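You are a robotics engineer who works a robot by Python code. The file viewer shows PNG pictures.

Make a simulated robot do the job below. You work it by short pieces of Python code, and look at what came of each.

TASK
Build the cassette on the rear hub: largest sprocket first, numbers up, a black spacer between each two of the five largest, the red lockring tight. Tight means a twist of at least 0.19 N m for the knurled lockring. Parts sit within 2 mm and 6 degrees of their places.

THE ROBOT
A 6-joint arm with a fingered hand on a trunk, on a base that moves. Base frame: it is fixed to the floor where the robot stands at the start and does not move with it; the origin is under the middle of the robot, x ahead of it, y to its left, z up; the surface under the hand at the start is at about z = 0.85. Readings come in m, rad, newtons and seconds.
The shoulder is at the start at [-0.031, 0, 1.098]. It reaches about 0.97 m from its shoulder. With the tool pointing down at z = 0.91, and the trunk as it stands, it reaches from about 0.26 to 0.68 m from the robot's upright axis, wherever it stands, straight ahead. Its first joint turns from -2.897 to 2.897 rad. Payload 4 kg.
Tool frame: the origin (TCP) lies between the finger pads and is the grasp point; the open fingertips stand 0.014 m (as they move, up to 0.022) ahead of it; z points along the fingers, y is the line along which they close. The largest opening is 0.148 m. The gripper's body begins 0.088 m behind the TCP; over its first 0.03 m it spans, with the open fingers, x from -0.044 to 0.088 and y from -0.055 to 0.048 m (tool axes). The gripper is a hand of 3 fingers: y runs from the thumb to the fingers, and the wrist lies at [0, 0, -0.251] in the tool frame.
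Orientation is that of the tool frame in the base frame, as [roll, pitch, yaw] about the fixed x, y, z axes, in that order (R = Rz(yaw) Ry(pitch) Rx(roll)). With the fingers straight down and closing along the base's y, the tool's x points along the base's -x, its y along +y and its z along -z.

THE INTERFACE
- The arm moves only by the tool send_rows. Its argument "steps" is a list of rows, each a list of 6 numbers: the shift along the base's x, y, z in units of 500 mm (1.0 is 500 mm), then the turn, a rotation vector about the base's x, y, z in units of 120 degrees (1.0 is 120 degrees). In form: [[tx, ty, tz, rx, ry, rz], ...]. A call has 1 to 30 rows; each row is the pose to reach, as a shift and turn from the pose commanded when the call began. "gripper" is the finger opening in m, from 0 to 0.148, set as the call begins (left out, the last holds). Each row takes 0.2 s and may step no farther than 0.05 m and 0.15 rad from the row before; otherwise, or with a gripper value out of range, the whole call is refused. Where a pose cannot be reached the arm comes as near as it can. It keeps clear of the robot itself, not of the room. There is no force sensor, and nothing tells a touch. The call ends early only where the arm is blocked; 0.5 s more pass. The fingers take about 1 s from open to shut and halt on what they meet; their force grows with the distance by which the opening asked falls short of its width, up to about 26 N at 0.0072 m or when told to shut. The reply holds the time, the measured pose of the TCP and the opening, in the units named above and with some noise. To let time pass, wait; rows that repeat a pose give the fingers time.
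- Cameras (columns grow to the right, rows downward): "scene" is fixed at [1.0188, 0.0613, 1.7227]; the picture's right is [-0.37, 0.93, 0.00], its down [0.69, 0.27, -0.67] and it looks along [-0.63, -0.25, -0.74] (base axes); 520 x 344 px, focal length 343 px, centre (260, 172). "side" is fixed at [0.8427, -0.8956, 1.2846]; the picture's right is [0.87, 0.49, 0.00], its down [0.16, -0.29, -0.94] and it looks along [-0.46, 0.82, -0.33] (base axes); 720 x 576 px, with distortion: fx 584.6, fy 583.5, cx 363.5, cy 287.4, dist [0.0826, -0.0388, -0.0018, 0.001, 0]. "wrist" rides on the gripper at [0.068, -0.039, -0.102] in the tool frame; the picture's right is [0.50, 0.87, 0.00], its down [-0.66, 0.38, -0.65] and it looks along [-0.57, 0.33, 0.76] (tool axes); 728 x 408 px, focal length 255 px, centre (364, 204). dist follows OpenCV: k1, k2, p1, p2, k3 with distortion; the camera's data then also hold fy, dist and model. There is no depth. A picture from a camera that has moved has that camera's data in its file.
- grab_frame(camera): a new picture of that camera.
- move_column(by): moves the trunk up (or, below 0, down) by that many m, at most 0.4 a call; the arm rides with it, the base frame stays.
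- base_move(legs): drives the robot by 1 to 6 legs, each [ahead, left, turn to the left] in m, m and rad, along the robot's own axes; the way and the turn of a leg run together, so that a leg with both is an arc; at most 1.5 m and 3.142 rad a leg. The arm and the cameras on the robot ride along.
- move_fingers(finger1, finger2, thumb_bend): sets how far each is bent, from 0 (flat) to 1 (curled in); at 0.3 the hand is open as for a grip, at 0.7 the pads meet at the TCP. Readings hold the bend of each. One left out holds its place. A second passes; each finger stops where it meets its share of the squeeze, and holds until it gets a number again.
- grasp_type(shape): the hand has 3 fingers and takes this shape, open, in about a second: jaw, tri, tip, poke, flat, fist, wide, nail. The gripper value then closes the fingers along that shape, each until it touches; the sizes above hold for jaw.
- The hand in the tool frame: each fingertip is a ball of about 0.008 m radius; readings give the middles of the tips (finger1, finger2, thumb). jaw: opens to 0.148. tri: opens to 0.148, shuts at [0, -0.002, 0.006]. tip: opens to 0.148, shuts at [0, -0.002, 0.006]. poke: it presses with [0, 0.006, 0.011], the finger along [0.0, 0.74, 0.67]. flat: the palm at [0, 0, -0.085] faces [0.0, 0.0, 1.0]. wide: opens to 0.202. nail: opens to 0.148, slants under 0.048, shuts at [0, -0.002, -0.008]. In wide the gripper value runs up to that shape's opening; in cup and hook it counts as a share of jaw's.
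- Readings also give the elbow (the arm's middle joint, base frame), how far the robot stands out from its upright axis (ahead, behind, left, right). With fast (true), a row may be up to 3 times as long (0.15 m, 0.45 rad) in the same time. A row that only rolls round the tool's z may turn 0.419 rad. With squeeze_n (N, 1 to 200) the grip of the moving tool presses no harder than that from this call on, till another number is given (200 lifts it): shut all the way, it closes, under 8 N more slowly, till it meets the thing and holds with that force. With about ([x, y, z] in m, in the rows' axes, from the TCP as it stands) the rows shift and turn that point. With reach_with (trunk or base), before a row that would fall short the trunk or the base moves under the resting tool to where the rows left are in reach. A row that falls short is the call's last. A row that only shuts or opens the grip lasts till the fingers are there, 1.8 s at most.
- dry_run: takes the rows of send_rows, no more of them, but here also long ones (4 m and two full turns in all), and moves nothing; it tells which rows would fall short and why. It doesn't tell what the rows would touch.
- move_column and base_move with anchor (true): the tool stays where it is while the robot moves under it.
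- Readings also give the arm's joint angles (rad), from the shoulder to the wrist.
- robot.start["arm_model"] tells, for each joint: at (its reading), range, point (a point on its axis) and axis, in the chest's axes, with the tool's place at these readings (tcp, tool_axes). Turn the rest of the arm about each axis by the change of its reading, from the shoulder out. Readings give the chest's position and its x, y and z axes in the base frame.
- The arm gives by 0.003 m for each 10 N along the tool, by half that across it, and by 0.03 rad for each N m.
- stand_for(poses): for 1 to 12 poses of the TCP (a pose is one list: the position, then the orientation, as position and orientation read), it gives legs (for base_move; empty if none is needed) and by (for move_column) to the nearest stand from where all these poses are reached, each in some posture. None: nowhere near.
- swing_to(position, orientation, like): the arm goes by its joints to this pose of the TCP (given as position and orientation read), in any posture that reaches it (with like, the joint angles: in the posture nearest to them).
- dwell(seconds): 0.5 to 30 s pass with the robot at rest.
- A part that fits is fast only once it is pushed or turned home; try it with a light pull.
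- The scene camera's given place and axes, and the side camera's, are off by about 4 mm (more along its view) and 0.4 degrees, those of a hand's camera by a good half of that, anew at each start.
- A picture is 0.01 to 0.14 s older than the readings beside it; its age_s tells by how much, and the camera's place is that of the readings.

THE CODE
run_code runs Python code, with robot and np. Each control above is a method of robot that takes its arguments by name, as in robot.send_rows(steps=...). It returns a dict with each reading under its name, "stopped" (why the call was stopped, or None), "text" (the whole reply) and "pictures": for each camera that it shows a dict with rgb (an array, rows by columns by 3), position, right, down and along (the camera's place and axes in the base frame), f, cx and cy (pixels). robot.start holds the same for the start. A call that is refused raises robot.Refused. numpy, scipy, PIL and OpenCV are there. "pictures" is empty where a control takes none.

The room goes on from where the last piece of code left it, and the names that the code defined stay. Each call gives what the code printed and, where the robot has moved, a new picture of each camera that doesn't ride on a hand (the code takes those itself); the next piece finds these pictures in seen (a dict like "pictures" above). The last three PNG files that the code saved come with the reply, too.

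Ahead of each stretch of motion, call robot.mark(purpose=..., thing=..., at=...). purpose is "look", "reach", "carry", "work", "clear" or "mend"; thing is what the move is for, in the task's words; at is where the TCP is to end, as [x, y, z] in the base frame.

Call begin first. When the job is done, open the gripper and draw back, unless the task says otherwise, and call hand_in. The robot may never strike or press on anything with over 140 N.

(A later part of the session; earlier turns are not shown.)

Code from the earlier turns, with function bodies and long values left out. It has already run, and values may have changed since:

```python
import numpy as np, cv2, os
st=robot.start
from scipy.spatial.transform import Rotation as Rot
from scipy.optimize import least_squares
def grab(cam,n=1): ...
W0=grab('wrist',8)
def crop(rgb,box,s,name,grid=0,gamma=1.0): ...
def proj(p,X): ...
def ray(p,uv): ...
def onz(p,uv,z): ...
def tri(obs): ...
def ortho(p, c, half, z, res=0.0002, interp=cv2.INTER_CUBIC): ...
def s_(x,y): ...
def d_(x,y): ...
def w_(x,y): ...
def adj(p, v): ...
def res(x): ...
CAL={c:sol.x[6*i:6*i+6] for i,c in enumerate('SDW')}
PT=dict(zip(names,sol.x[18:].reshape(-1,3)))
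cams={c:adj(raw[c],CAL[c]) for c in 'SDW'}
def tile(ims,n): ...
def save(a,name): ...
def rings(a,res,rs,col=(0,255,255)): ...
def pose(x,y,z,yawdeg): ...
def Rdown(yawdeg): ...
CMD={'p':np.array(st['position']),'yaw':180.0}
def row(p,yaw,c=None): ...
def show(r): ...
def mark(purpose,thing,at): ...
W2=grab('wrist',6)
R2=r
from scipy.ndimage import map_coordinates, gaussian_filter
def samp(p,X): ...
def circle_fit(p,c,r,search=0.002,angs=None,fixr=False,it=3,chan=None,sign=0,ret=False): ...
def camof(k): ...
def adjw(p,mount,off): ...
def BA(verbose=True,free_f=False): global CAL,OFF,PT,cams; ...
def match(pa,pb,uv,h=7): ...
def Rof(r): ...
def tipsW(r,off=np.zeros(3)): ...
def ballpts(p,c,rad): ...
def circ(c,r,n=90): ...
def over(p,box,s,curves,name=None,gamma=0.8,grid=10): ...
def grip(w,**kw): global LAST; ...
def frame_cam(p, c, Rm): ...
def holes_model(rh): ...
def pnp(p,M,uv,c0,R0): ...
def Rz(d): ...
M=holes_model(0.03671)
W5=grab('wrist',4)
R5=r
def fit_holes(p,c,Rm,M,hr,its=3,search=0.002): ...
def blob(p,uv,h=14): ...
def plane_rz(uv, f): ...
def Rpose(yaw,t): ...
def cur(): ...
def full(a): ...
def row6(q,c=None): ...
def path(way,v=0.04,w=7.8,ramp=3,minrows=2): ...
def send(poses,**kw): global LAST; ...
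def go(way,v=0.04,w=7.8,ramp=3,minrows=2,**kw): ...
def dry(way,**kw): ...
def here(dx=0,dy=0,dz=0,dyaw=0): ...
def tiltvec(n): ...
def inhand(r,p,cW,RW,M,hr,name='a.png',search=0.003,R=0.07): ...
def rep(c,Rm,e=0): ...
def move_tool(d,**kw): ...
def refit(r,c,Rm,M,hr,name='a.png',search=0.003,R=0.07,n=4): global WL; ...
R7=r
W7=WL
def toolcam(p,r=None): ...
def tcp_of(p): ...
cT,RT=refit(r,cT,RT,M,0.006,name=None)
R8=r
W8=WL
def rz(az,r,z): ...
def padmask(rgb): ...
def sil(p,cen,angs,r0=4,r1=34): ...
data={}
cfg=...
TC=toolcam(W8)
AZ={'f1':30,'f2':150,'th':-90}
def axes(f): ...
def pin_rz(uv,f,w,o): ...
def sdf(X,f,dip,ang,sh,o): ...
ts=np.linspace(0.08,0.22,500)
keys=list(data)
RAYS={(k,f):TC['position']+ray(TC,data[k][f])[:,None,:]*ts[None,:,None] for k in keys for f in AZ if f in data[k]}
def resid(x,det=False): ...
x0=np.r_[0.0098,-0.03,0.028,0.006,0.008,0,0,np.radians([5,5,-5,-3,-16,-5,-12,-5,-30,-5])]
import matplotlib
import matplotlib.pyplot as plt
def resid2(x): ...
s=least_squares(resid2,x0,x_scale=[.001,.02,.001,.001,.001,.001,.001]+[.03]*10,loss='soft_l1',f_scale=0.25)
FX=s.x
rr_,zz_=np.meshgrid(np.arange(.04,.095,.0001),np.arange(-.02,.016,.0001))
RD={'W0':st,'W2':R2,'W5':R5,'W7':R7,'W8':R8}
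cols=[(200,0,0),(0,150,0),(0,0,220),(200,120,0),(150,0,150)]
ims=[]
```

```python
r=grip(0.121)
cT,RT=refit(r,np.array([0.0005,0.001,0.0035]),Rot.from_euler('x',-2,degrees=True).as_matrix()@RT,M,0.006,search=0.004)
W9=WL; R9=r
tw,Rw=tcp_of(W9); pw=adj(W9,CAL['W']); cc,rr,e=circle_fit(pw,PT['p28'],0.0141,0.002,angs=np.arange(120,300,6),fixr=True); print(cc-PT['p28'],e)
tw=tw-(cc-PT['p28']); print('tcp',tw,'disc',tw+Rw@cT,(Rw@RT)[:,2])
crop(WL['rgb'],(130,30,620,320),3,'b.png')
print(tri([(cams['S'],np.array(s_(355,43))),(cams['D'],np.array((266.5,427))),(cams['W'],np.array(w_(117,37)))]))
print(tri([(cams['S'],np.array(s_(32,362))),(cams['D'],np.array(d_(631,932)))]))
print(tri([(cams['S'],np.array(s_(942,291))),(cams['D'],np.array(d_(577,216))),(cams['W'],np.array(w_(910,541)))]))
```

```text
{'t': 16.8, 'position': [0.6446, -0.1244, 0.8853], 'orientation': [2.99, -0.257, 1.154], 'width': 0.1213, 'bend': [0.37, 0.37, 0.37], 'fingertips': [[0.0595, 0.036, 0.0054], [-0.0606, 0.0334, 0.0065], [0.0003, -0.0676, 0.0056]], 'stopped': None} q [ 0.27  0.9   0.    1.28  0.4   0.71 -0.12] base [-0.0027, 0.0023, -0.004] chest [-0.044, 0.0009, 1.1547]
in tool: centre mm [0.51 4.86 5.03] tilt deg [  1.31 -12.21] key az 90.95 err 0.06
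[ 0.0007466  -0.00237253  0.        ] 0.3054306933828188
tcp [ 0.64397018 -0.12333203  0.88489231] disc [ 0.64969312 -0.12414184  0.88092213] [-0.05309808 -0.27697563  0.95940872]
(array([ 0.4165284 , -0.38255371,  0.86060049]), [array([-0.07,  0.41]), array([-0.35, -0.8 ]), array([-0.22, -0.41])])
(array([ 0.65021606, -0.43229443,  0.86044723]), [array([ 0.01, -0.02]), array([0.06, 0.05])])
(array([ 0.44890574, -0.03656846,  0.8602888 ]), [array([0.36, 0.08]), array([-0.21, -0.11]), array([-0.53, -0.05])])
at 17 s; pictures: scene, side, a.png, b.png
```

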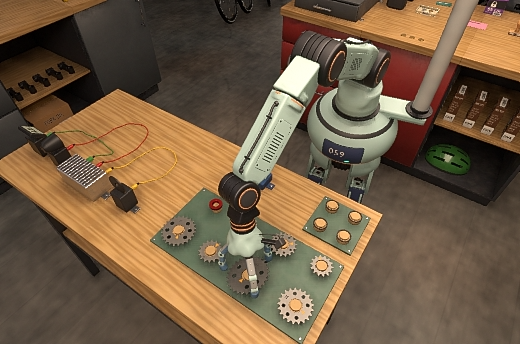

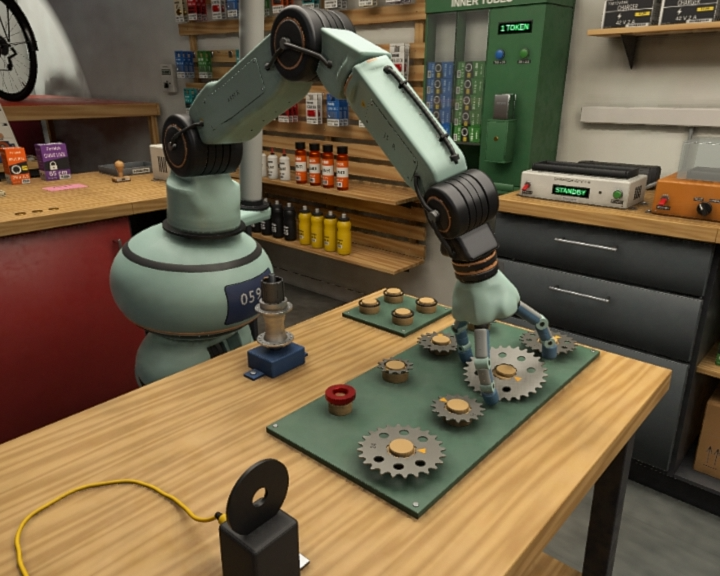

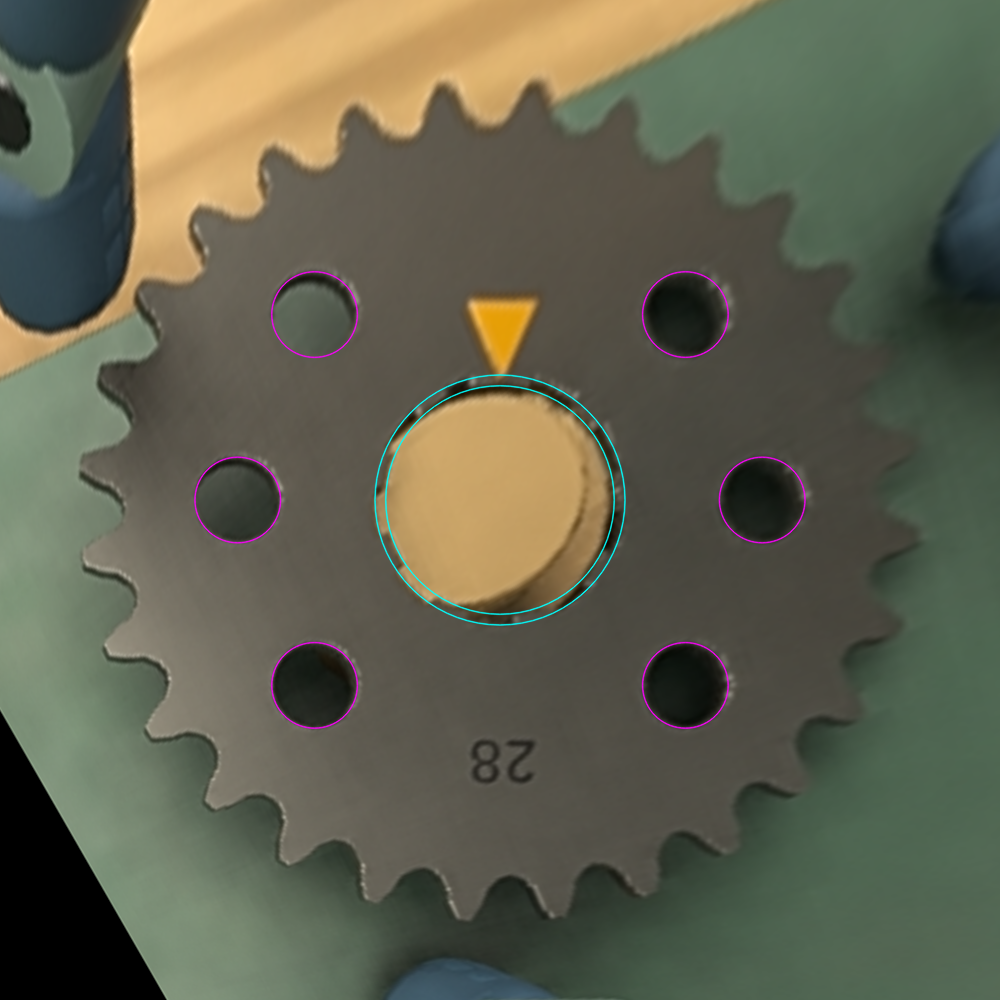

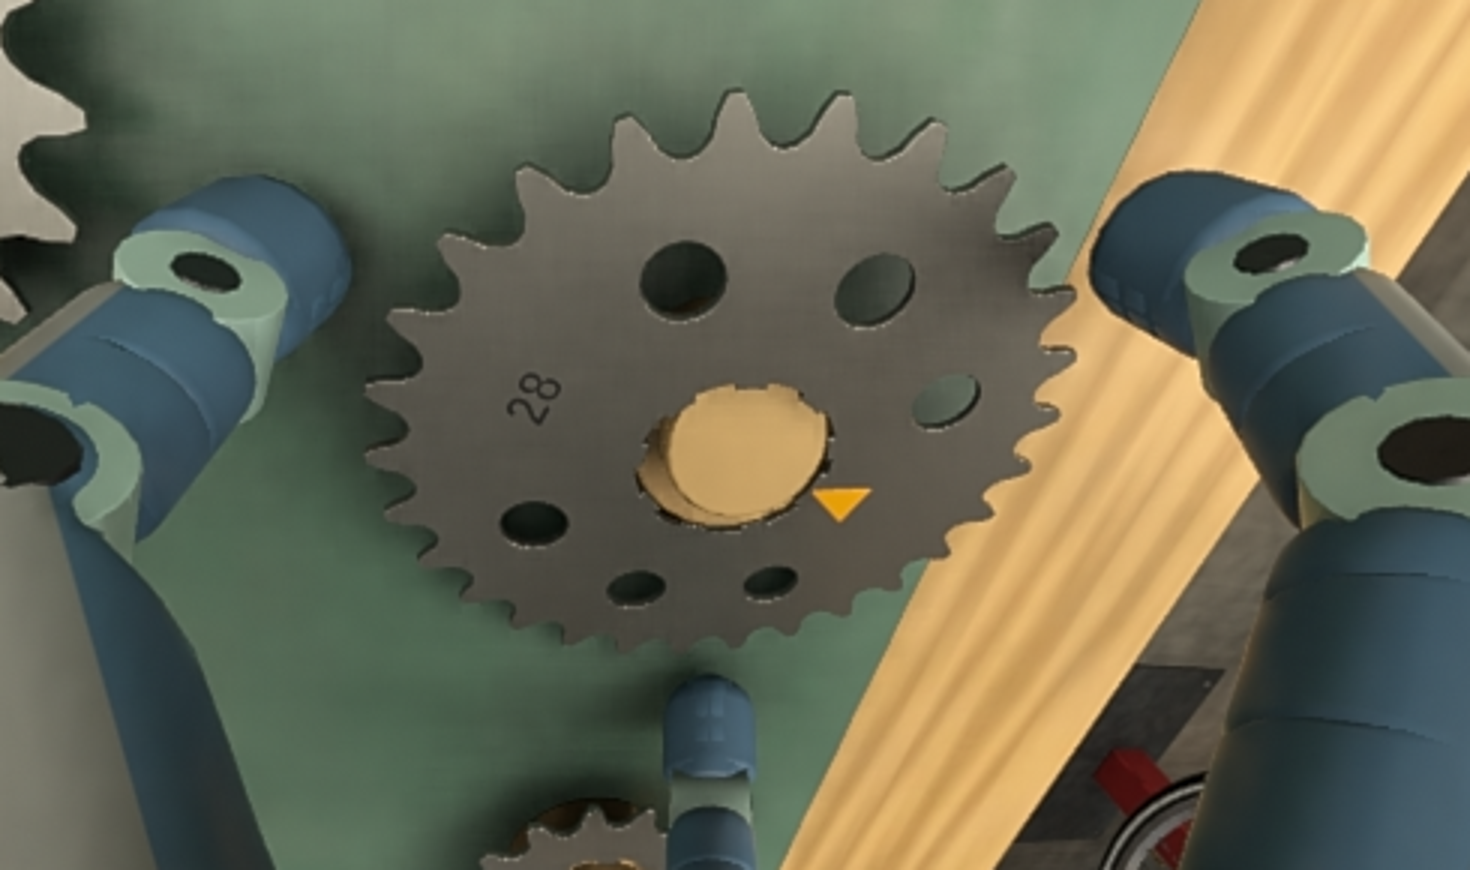

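```python
O=np.array([0.0003,0.0005,0.0])
Rc=Rpose(CMD['yaw'],CMD['t']).as_matrix()
cW=CMD['p']+Rc@cT; nW=(Rw@RT)[:,2]; tv=tiltvec(nW); low=np.degrees(np.arctan2(nW[1],nW[0]))%360; print(cW,tv,low)
yaw=low-180+30
Rn=Rpose(yaw,tv).as_matrix()
G=cW-Rn@(O+[0,0,0.0007])
RWd=Rw@RT
way=[cur()+[-0.001,-0.002,0.017,0,0,0],(*(G+0.022*nW),yaw-5,*tv),(*(G+0.003*nW),yaw,*tv)]
P=dry(way,v=0.012)
ft=np.array([[.0645,.037,.0015],[-.0645,.037,.0015],[0,-.0745,.0015]])+O
for q in P:
    T=q[:3]+Rpose(q[3],q[4:]).apply(ft); L=(T-cW)@RWd
    d=np.hypot(np.maximum(np.linalg.norm(L[:,:2],axis=1)-0.0595,0),L[:,2])-0.010
    nb=[min(np.hypot(max(np.linalg.norm(t[:2]-PT[n][:2])-R,0),t[2]-0.878) for n,R in[('p21',.0455),('p18',.0395),('p16',.0355)])-0.0105 for t in T]
    print(np.round(q,3),np.round(d*1000),np.round(np.array(nb)*1000),np.round(T[:,2].min()-0.01,4))
```

```text
[ 0.64840218 -0.12539592  0.88168911] [16.08780417 -3.08413975] 259.1476832533658
10 rows every row is in reach
[  0.642  -0.125   0.889  65.      9.727 -13.951] [ 8.  9. 11.] [54. 11.  3.] 0.867
[  0.642  -0.126   0.896  65.773   9.853 -13.737] [14. 15.  9.] [58. 12.  4.] 0.8742
[  0.643  -0.127   0.901  72.277  10.91  -11.931] [17. 19.  9.] [56. 18.  9.] 0.8797
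[  0.644  -0.129   0.903  78.98   11.999 -10.07 ] [17. 20. 11.] [52. 24. 14.] 0.881
[ 0.644 -0.129  0.903 85.682 13.088 -8.21 ] [16. 19. 12.] [49. 32. 21.] 0.8811
[ 0.645 -0.13   0.903 92.395 14.159 -6.38 ] [15. 18. 13.] [46. 40. 28.] 0.8804
[ 0.646 -0.131  0.901 99.136 15.185 -4.626] [14. 15. 13.] [44. 48. 35.] 0.8785
[  0.647  -0.13    0.895 105.842  16.015  -3.209] [10. 10. 10.] [38. 58. 41.] 0.8728
[  0.648  -0.128   0.889 108.198  16.088  -3.084] [6. 6. 6.] [32. 62. 42.] 0.8664
[  0.648  -0.127   0.885 109.148  16.088  -3.084] [5. 5. 5.] [29. 64. 43.] 0.8633
at 17 s; pictures: scene, side
```

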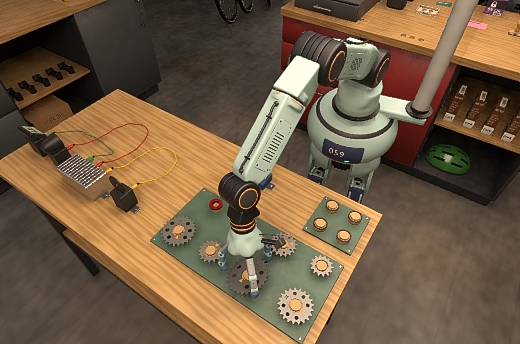

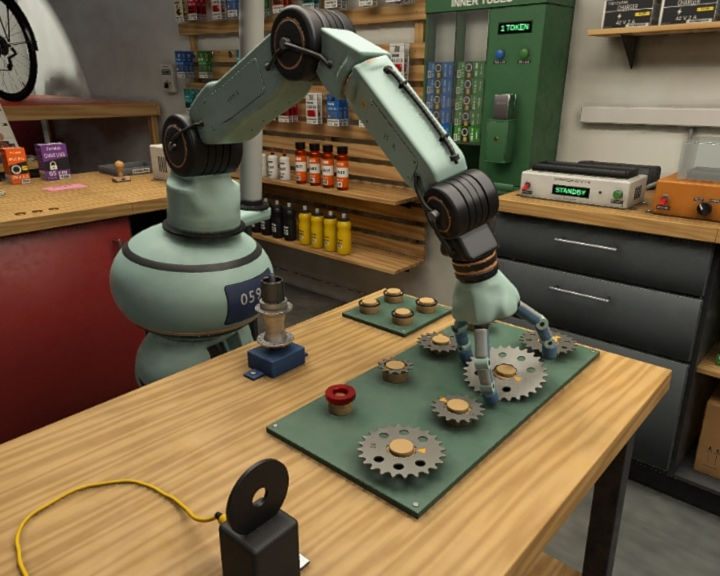

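```python
mark('mend','largest sprocket (28)',G)
r=go(way,v=0.012,gripper=0.1245)
cT,RT=refit(r,O+[0,0,0.0037],Rn.T@RWd,M,0.006,search=0.003)
crop(WL['rgb'],(130,30,620,320),3,'b.png')
```

```text
cmd [0.6478, -0.1268, 0.8851, 109.1477, 16.0878, -3.0841]
{'t': 19.3, 'position': [0.65, -0.1279, 0.8851], 'orientation': [2.994, -0.248, 1.923], 'width': 0.1226, 'bend': [0.37, 0.37, 0.37], 'fingertips': [[0.0595, 0.036, 0.0054], [-0.0608, 0.0353, 0.006], [0.0007, -0.0697, 0.0058]], 'stopped': None} q [ 0.29  1.08  0.    0.91  0.35  1.12 -0.79] base [-0.0027, 0.0023, -0.004] chest [-0.044, 0.0008, 1.1547]
in tool: centre mm [-0.26  0.71  4.21] tilt deg [ 0.06 -0.11] key az 133.45 err 0.03
at 19 s; pictures: scene, side, a.png, b.png
```

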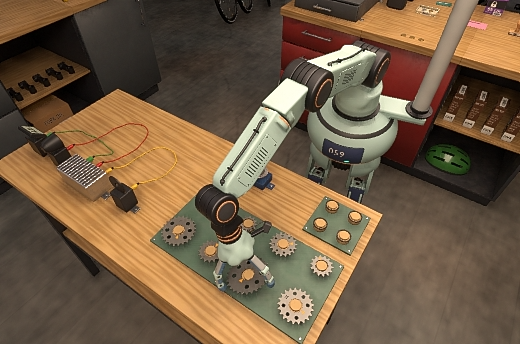

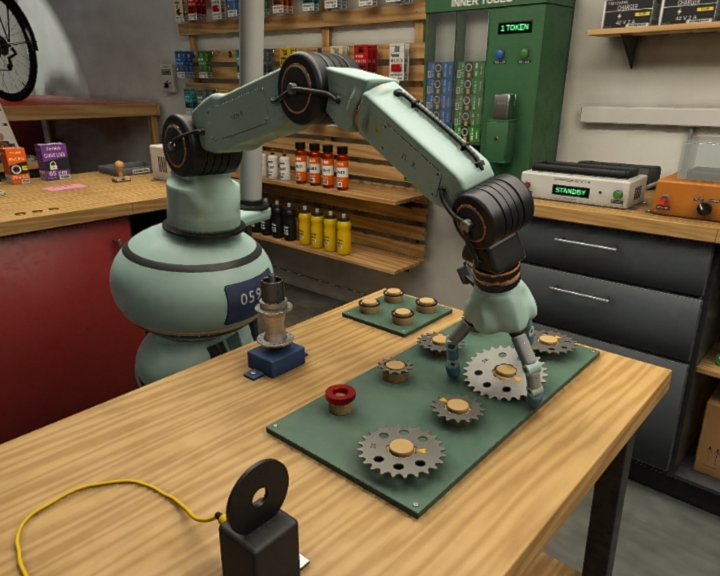

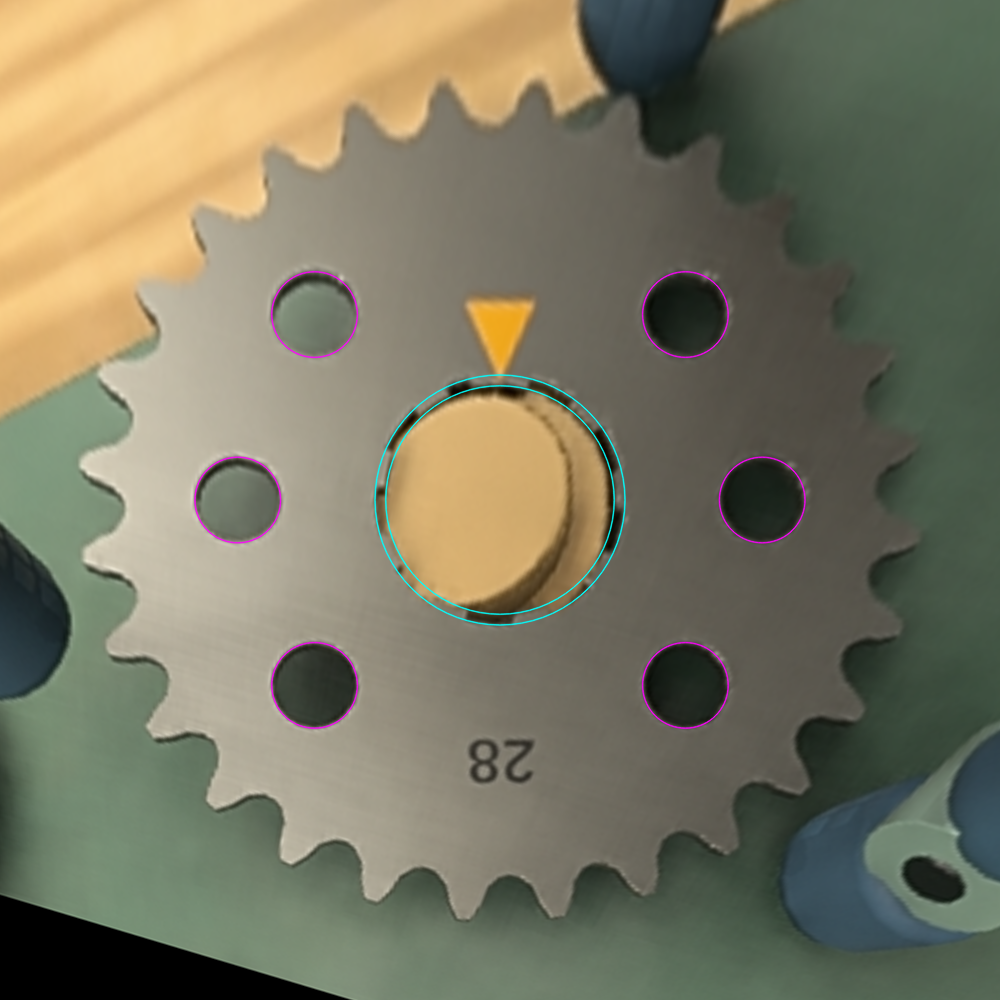

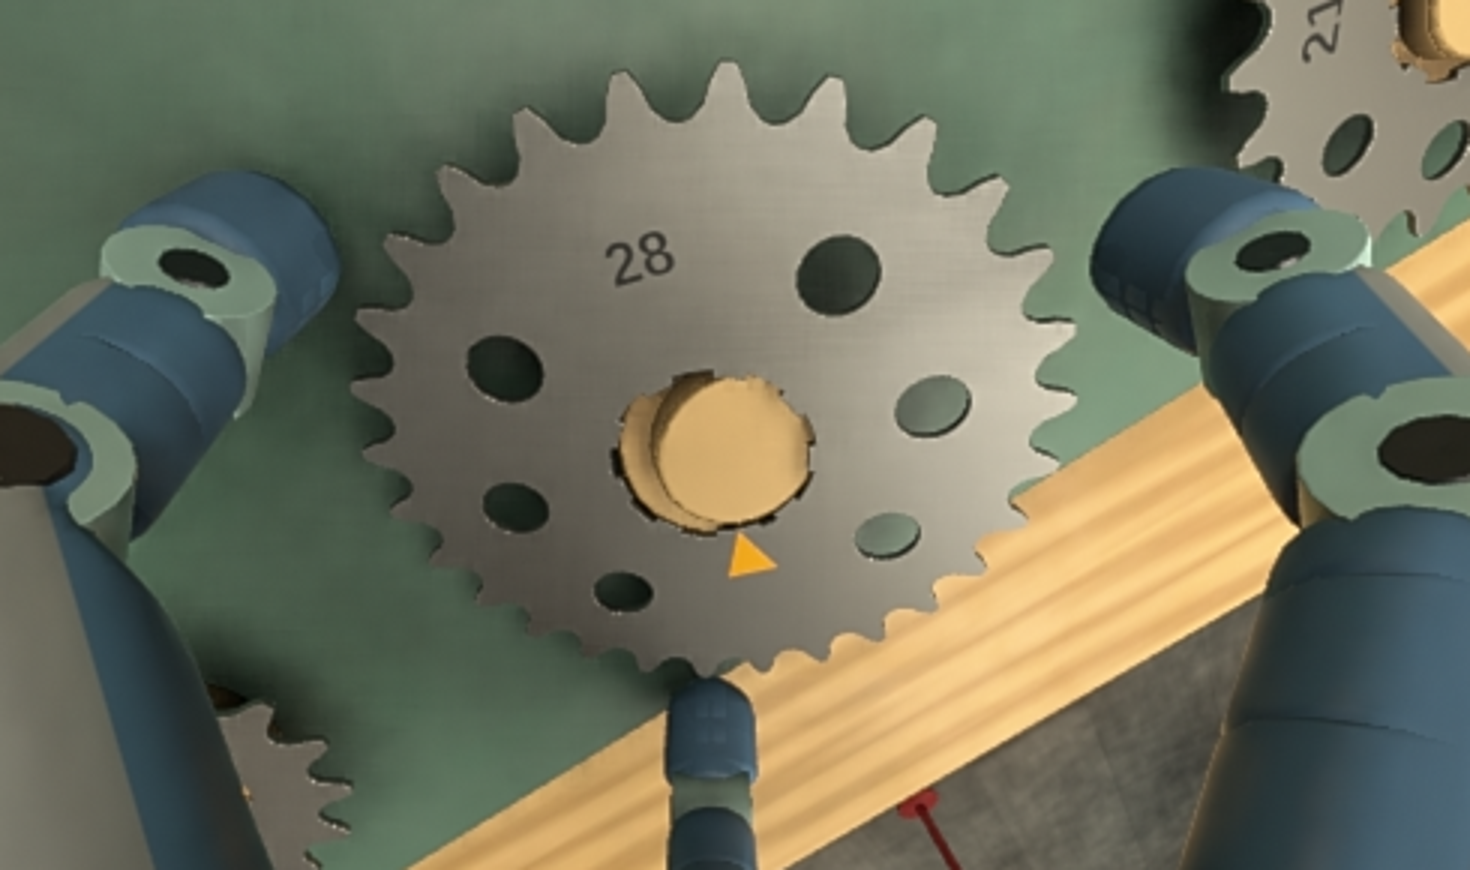

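```python
r=move_tool(cT-(O+[0,0,0.0007]),minrows=1)
cT,RT=refit(r,O+[0,0,0.001],RT,M,0.006,name=None)
if abs(cT[2]-0.0007)<0.0008:
    r=grip(0.111,squeeze_n=8)
    cT,RT=refit(r,cT,RT,M,0.006,name=None); print(tcp_of(WL)[0])
crop(WL['rgb'],(130,30,620,320),3,'b.png')
```

```text
cmd [0.6484, -0.1263, 0.8816, 109.1477, 16.0878, -3.0841]
{'t': 19.9, 'position': [0.6498, -0.1271, 0.8845], 'orientation': [2.996, -0.244, 1.921], 'width': 0.1223, 'bend': [0.37, 0.37, 0.37], 'fingertips': [[0.0595, 0.036, 0.0054], [-0.0601, 0.0349, 0.0061], [0.0007, -0.0697, 0.0058]], 'stopped': None} q [ 0.29  1.08  0.    0.9   0.35  1.11 -0.78] base [-0.0027, 0.0023, -0.004] chest [-0.0444, 0.001, 1.1547]
in tool: centre mm [0.24 0.62 2.21] tilt deg [ 0.26 -0.11] key az 133.32 err 0.01
at 20 s; pictures: scene, side, b.png
```

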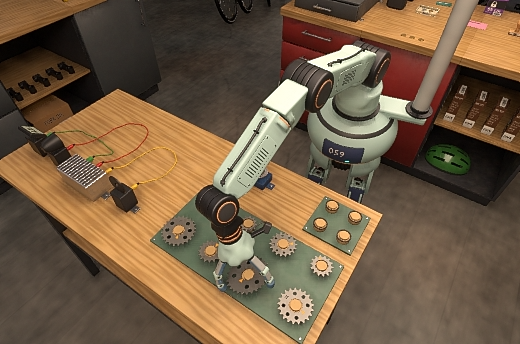

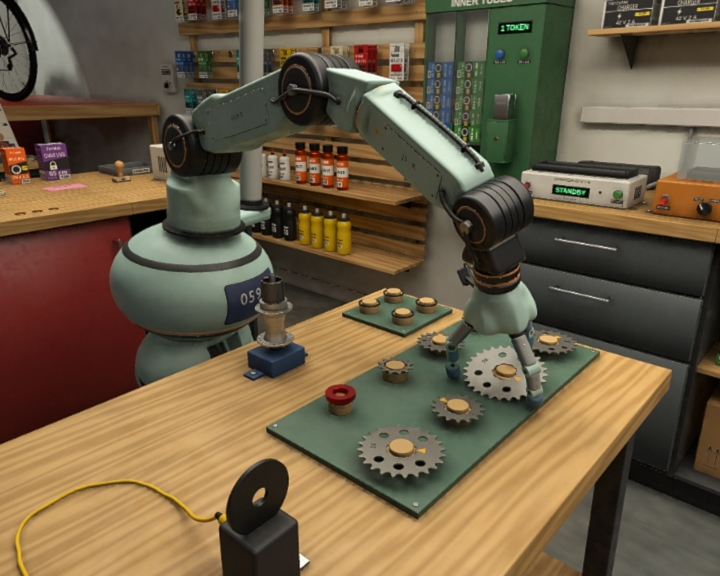

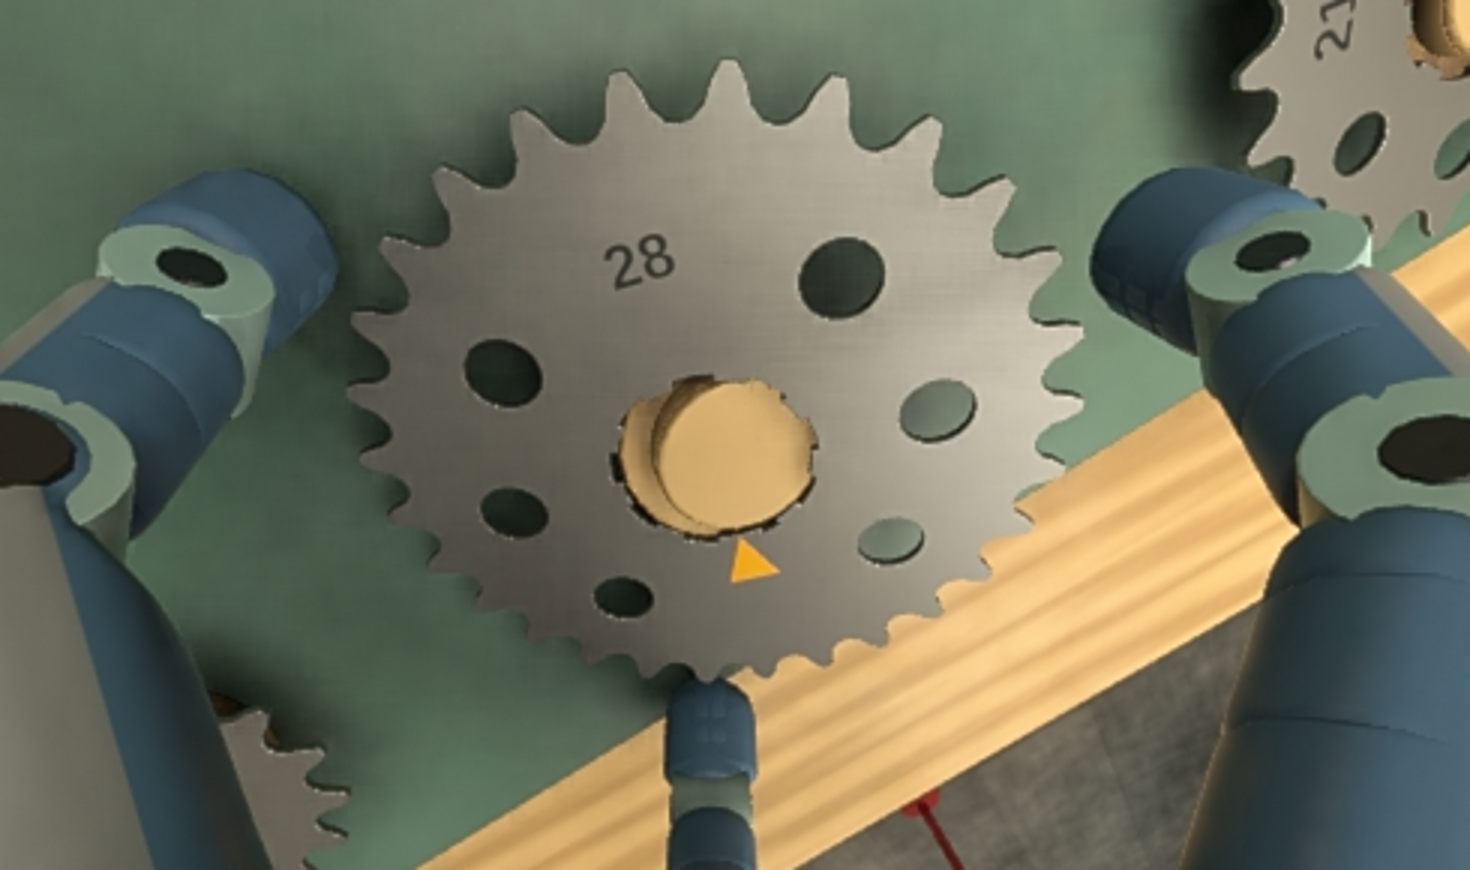

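```python
print(tcp_of(WL)[0])
r=grip(0.111,squeeze_n=8)
cT,RT=refit(r,cT,RT,M,0.006,name=None); print(tcp_of(WL)[0])
crop(WL['rgb'],(130,30,620,320),3,'b.png')
```

```text
[ 0.64857366 -0.12697689  0.88303692]
{'t': 20.6, 'position': [0.6502, -0.128, 0.8833], 'orientation': [2.996, -0.244, 1.921], 'width': 0.1149, 'bend': [0.39, 0.39, 0.38], 'fingertips': [[0.0572, 0.0329, 0.0055], [-0.0567, 0.0327, 0.0054], [0.0001, -0.0647, 0.0062]], 'stopped': None} q [ 0.29  1.08  0.    0.9   0.35  1.11 -0.78] base [-0.0027, 0.0023, -0.004] chest [-0.0442, 0.0009, 1.1547]
in tool: centre mm [0.68 0.35 1.65] tilt deg [0.4  0.03] key az 133.31 err 0.03
[ 0.6497857  -0.12647704  0.88252457]
at 21 s; pictures: scene, side, b.png
```

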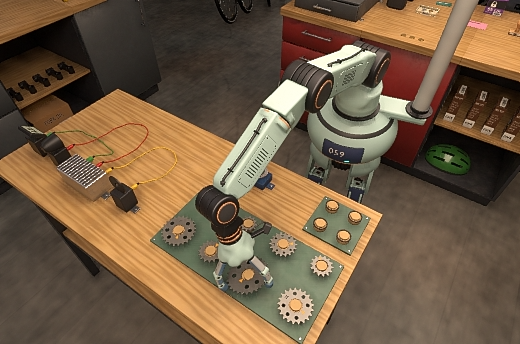

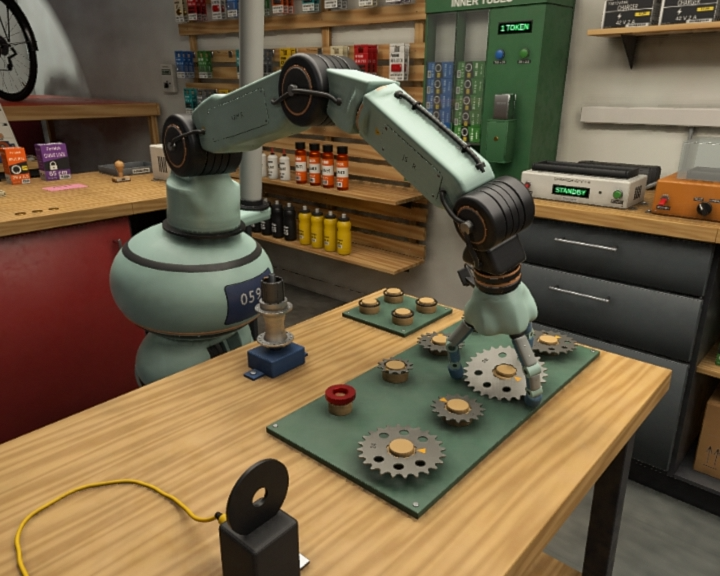

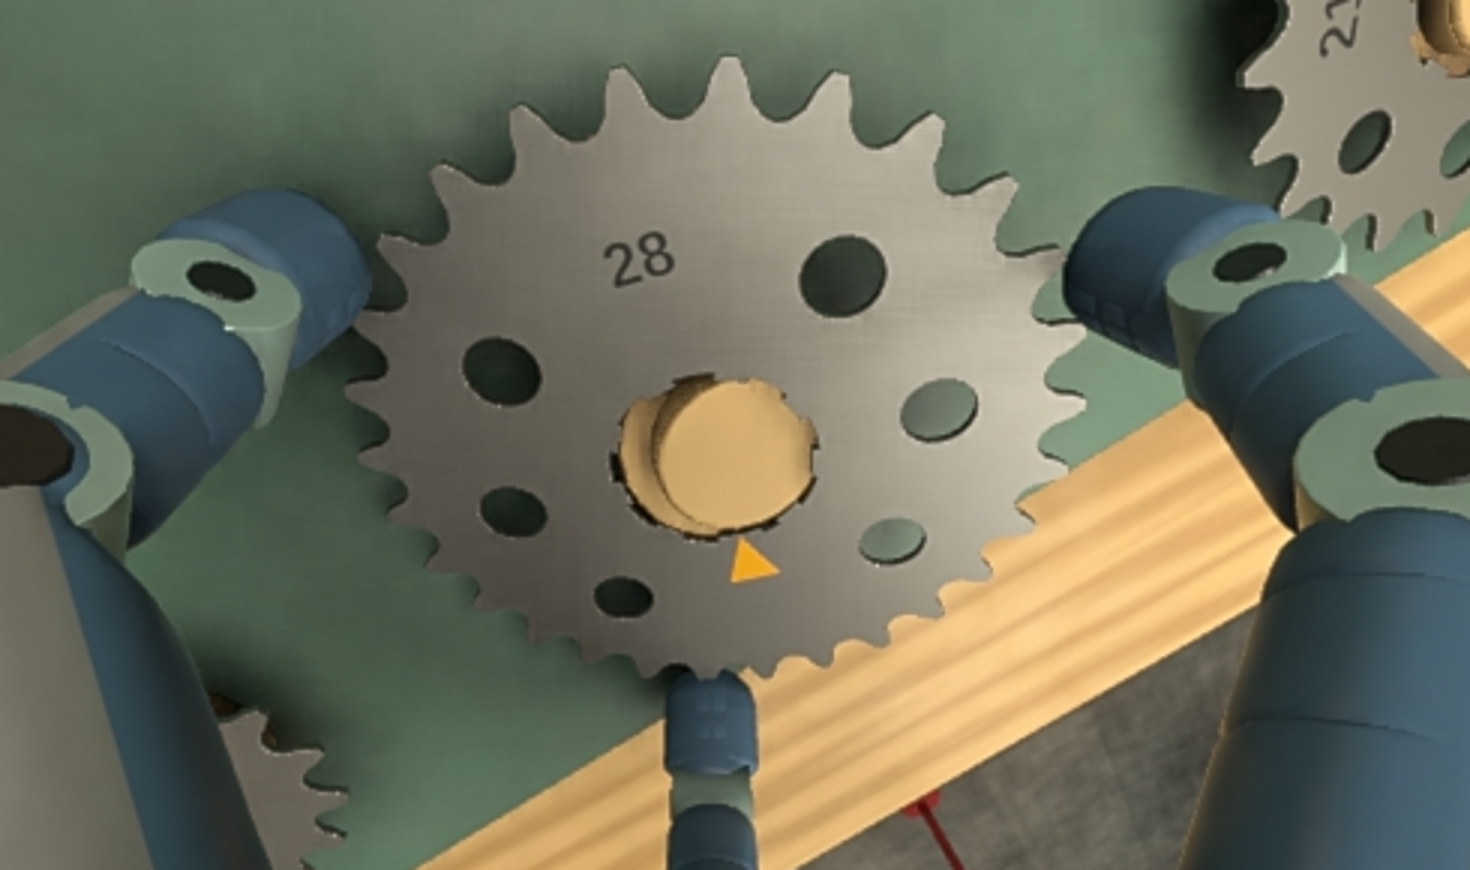

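```python
mark('carry','largest sprocket (28)',[0.3169,-0.2279,0.96])
r=move_tool([0,0,-0.010],v=0.005,ramp=2)
cT,RT=refit(r,cT,RT,M,0.006,name=None); print(tcp_of(WL)[0])
crop(WL['rgb'],(130,30,620,320),3,'b.png')
```

```text
cmd [0.6479, -0.1291, 0.8912, 109.1477, 16.0878, -3.0841]
{'t': 21.9, 'position': [0.6492, -0.1294, 0.892], 'orientation': [2.995, -0.247, 1.922], 'width': 0.1059, 'bend': [0.42, 0.43, 0.41], 'fingertips': [[0.0517, 0.0288, 0.0072], [-0.0508, 0.0288, 0.006], [0.0005, -0.0624, 0.0059]], 'stopped': None} q [ 0.3   1.07  0.    0.9   0.35  1.13 -0.79] base [-0.0027, 0.0023, -0.004] chest [-0.044, 0.0009, 1.1547]
in tool: centre mm [-2.67  0.81  2.16] tilt deg [6.69 5.34] key az 131.5 err 1.4
[ 0.64913987 -0.12929378  0.89038177]
at 22 s; pictures: scene, side, b.png
```

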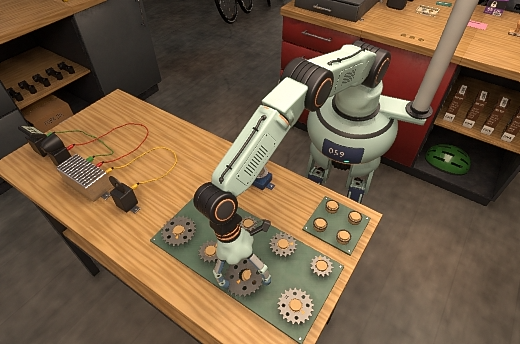

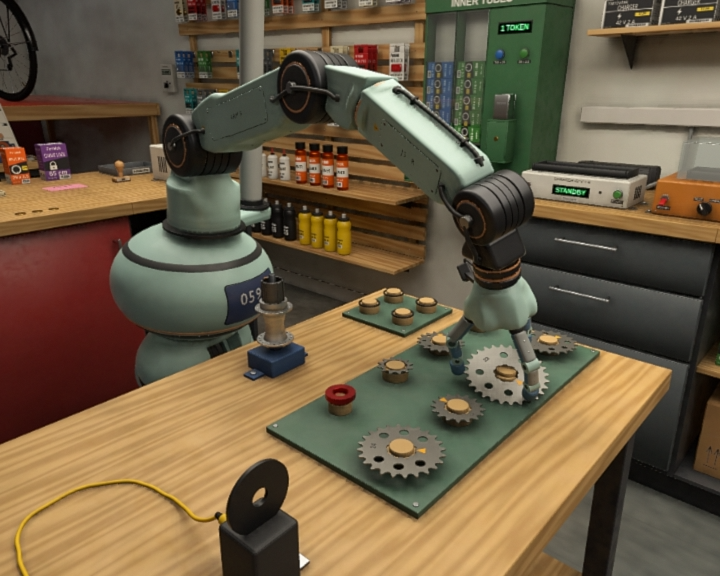

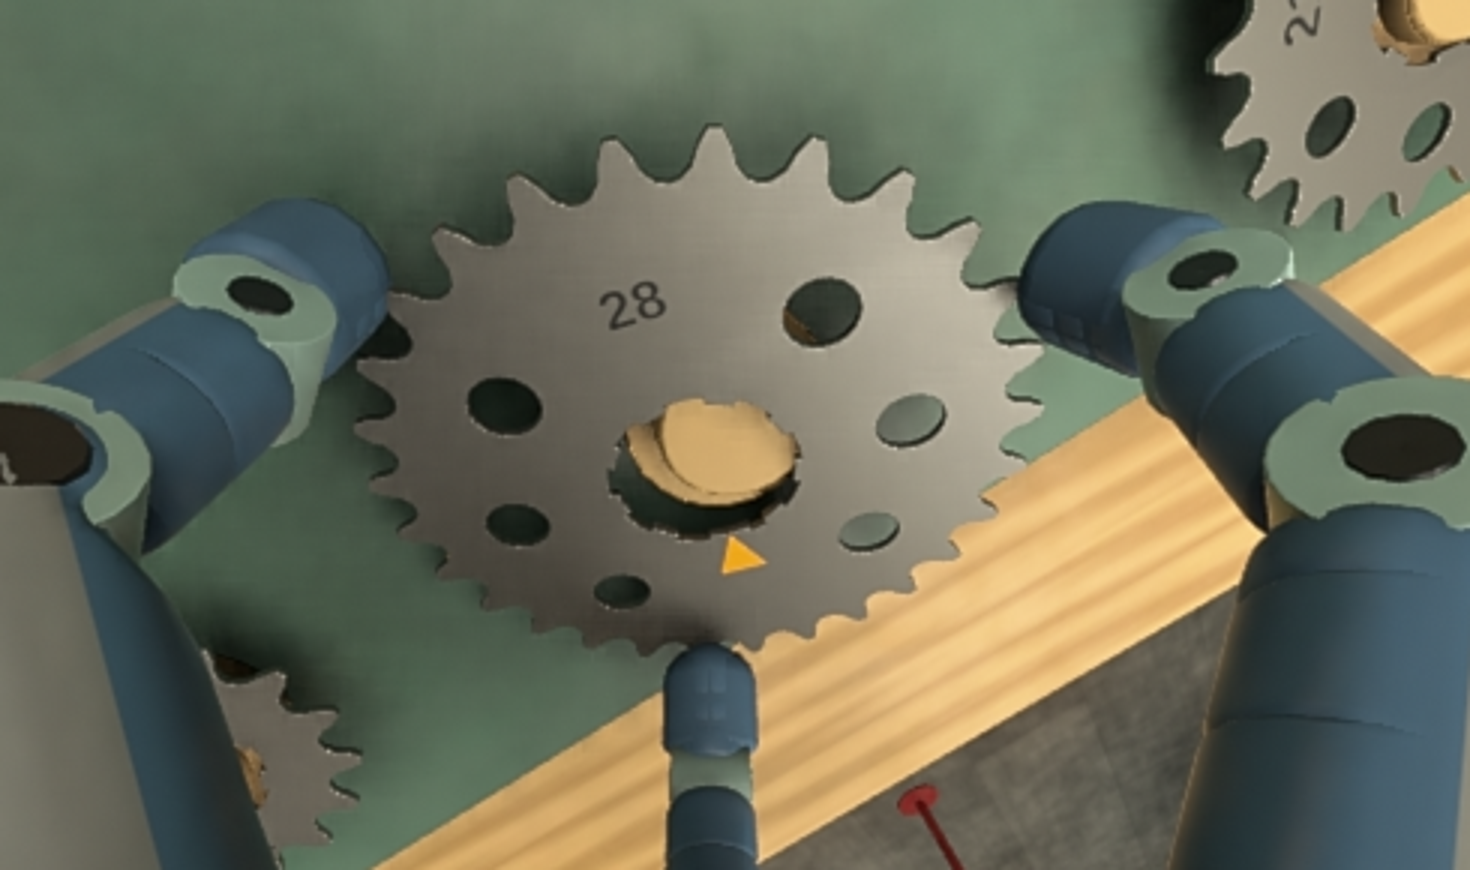

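```python
W10=WL; R10=r
TC=toolcam(W10)
uv=np.array([(869,531),(910,420),(822,312),(505,405),(518,524),(622,591)])/3+[130,30]
cT,RT,e=pnp(TC,M,uv,np.array([0,0,.01]),RT); cT,RT,e=fit_holes(TC,cT,RT,M,0.006); rep(cT,RT,e)
tw,Rw=tcp_of(W10); print('disc',tw+Rw@cT,(Rw@RT)[:,2])
L=(np.array(r['fingertips'])-cT)@RT; print(np.round(np.c_[np.linalg.norm(L[:,:2],axis=1),L[:,2]]*1000,1))
for f,u in [('th',(216.5,128.5)),('f1',(531,120))]: print(f,np.round(np.array(pin_rz(blob(W10,u,8)[0],f,FX[4],O))*1000,1))
D10=grab('side',8); crop(D10['rgb'],(440,310,570,415),10,'a.png',10,0.6)
S10=grab('scene',8); crop(S10['rgb'],(205,235,290,305),12,'c.png',10,0.7)
```

```text
in tool: centre mm [-6.45  2.78  8.21] tilt deg [ 3.43 -6.16] key az 133.11 err 0.05
disc [ 0.6543331  -0.13202585  0.88130495] [ 0.06916281 -0.29825294  0.95197778]
[[63.7  0.3]
 [50.9  7.7]
 [65.4 -5.1]]
th [ 65.7 -15.2]
f1 [ 69.3 -12.7]
at 22 s; pictures: a.png, c.png
```

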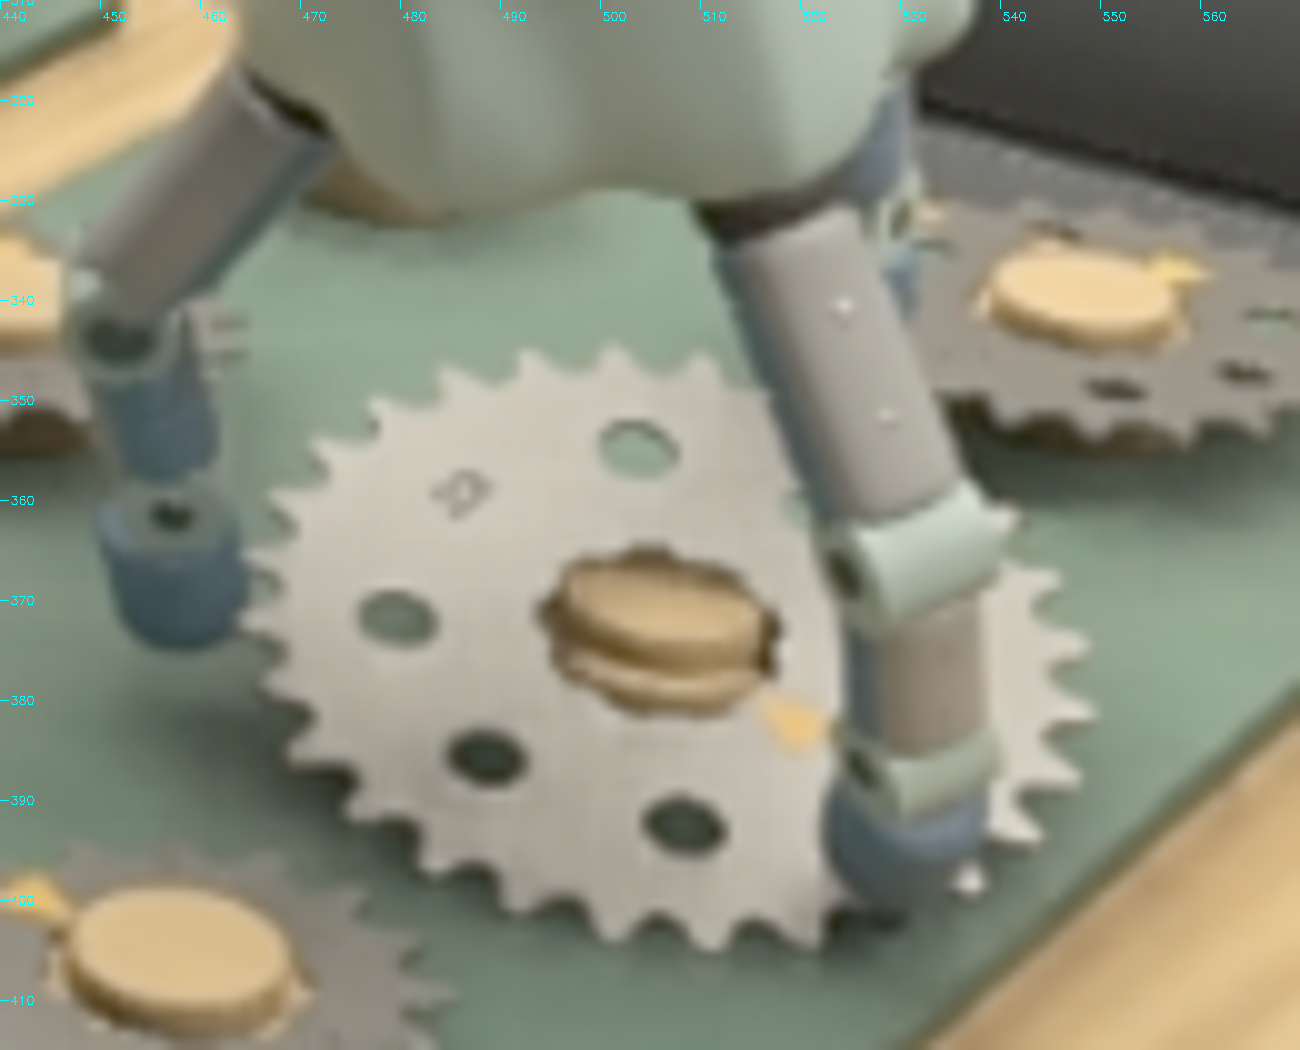

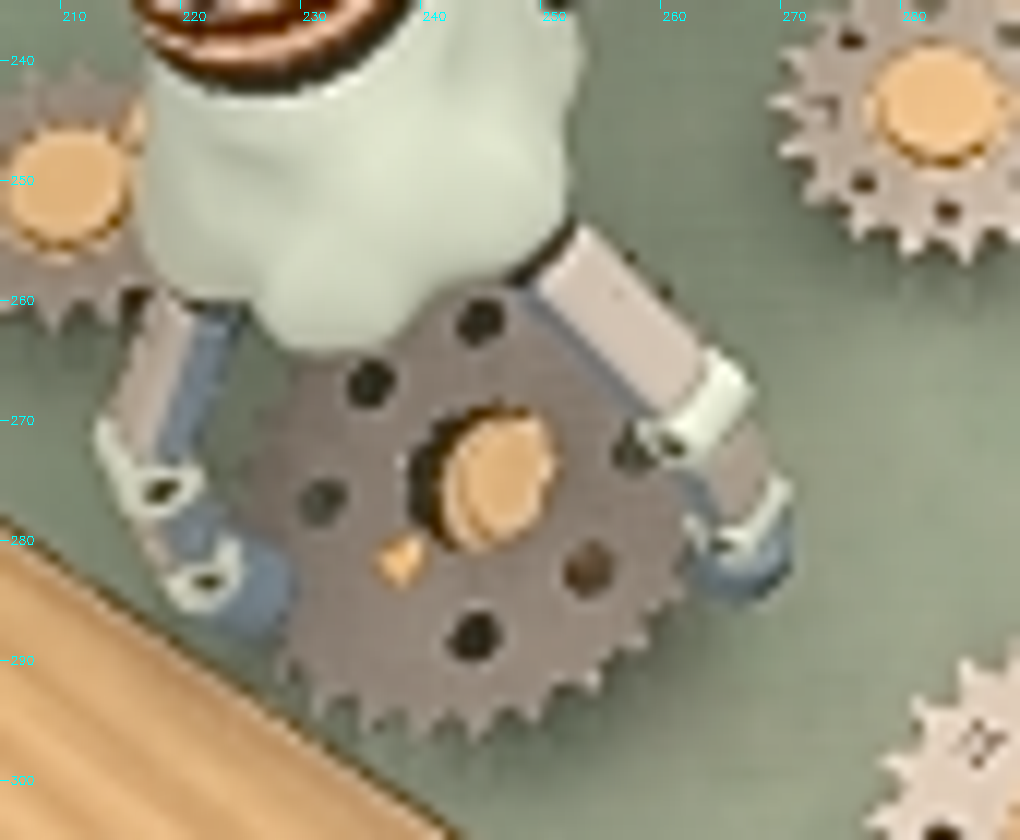

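```python
Rc=Rpose(CMD['yaw'],CMD['t']).as_matrix()
cW=CMD['p']+Rc@cT; RWd=Rw@RT; nW=RWd[:,2]
bias=np.array([0.0015,-0.0005,0.0])
peg=PT['p28']-bias
d=(cW-peg)[:2]; print('offset',d,np.linalg.norm(d),np.degrees(np.arctan2(d[1],d[0]))%360)
low=282.0; el=np.array([np.cos(np.radians(low)),np.sin(np.radians(low)),0])
tv=tiltvec(np.array([*(el[:2]*np.sin(np.radians(14))),np.cos(np.radians(14))]))
yaw=low-180+30; Rn=Rpose(yaw,tv).as_matrix()
def caps(ft):
    ft=np.array(ft); rr=np.linalg.norm(ft[:,:2],axis=1,keepdims=True)
    return np.c_[ft[:,:2]/rr*(rr+[[.0033],[.0033],[.0025]]),ft[:,2]-0.0043]+O
ft=np.array([[.0502,.029,.006],[-.0502,.029,.006],[0,-.058,.006]])
C=caps(ft)@Rn.T
G=np.r_[cW[:2]+el[:2]*0.0145,0.8982-C[0,2]]
print('G',G,'caps',G+C, np.linalg.norm((G+C-cW)[:,:2],axis=1))
L=(G+[0,0,0.014]+C-cW)@RWd; print(np.c_[np.linalg.norm(L[:,:2],axis=1),L[:,2]])
mark('mend','largest sprocket (28)',G)
r=go([cur()+[0,-0.003,0.016,4,0,0]],v=0.012,ramp=2,gripper=0.116)
r=go([(*(G+[0,0,0.015]),yaw,*tv)],v=0.012,ramp=2,gripper=0.100)
Rn=Rpose(CMD['yaw'],CMD['t']).as_matrix()
cT,RT=refit(r,Rn.T@(cW-CMD['p']),Rn.T@RWd,M,0.006,search=0.003); print(tcp_of(WL)[0])
crop(WL['rgb'],(130,30,620,320),3,'b.png')
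```

```text
offset [ 0.00296114 -0.01147008] 0.011846144972702997 284.4755382878899
G [ 0.65609454 -0.14601787  0.88490253] caps [[ 0.64383699 -0.08691452  0.8982    ]
 [ 0.71427419 -0.16310316  0.87596781]
 [ 0.61103593 -0.18467638  0.87605823]] [0.04586126 0.06872019 0.06752724]
[[0.05285896 0.01457301]
 [0.0658975  0.02100358]
 [0.06486156 0.02038368]]
cmd [0.6479, -0.1321, 0.9072, 113.1477, 16.0878, -3.0841]
{'t': 22.8, 'position': [0.6498, -0.1332, 0.9068], 'orientation': [2.981, -0.233, 1.991], 'width': 0.1136, 'bend': [0.39, 0.39, 0.4], 'fingertips': [[0.0574, 0.0329, 0.006], [-0.0573, 0.0331, 0.0056], [-0.0002, -0.0657, 0.0057]], 'stopped': None} q [ 0.3   1.05  0.    0.9   0.34  1.15 -0.85] base [-0.0027, 0.0023, -0.004] chest [-0.044, 0.0009, 1.1547]
cmd [0.6561, -0.146, 0.8999, 132.0, 13.6941, 2.9108]
{'t': 24.1, 'position': [0.6577, -0.1459, 0.8998], 'orientation': [3.017, -0.206, 2.318], 'width': 0.0984, 'bend': [0.44, 0.44, 0.43], 'fingertips': [[0.0472, 0.0281, 0.0059], [-0.0494, 0.0282, 0.0062], [-0.0001, -0.0589, 0.0058]], 'stopped': None} q [ 0.29  1.23  0.    0.53  0.24  1.4  -1.08] base [-0.0027, 0.0023, -0.004] chest [-0.0441, 0.001, 1.1547]
in tool: centre mm [ 8.3   5.22 20.23] tilt deg [3.81 1.33] key az 155.06 err 0.05
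[ 0.65671361 -0.1460169   0.89864859]
at 24 s; pictures: scene, side, a.png, b.png
```

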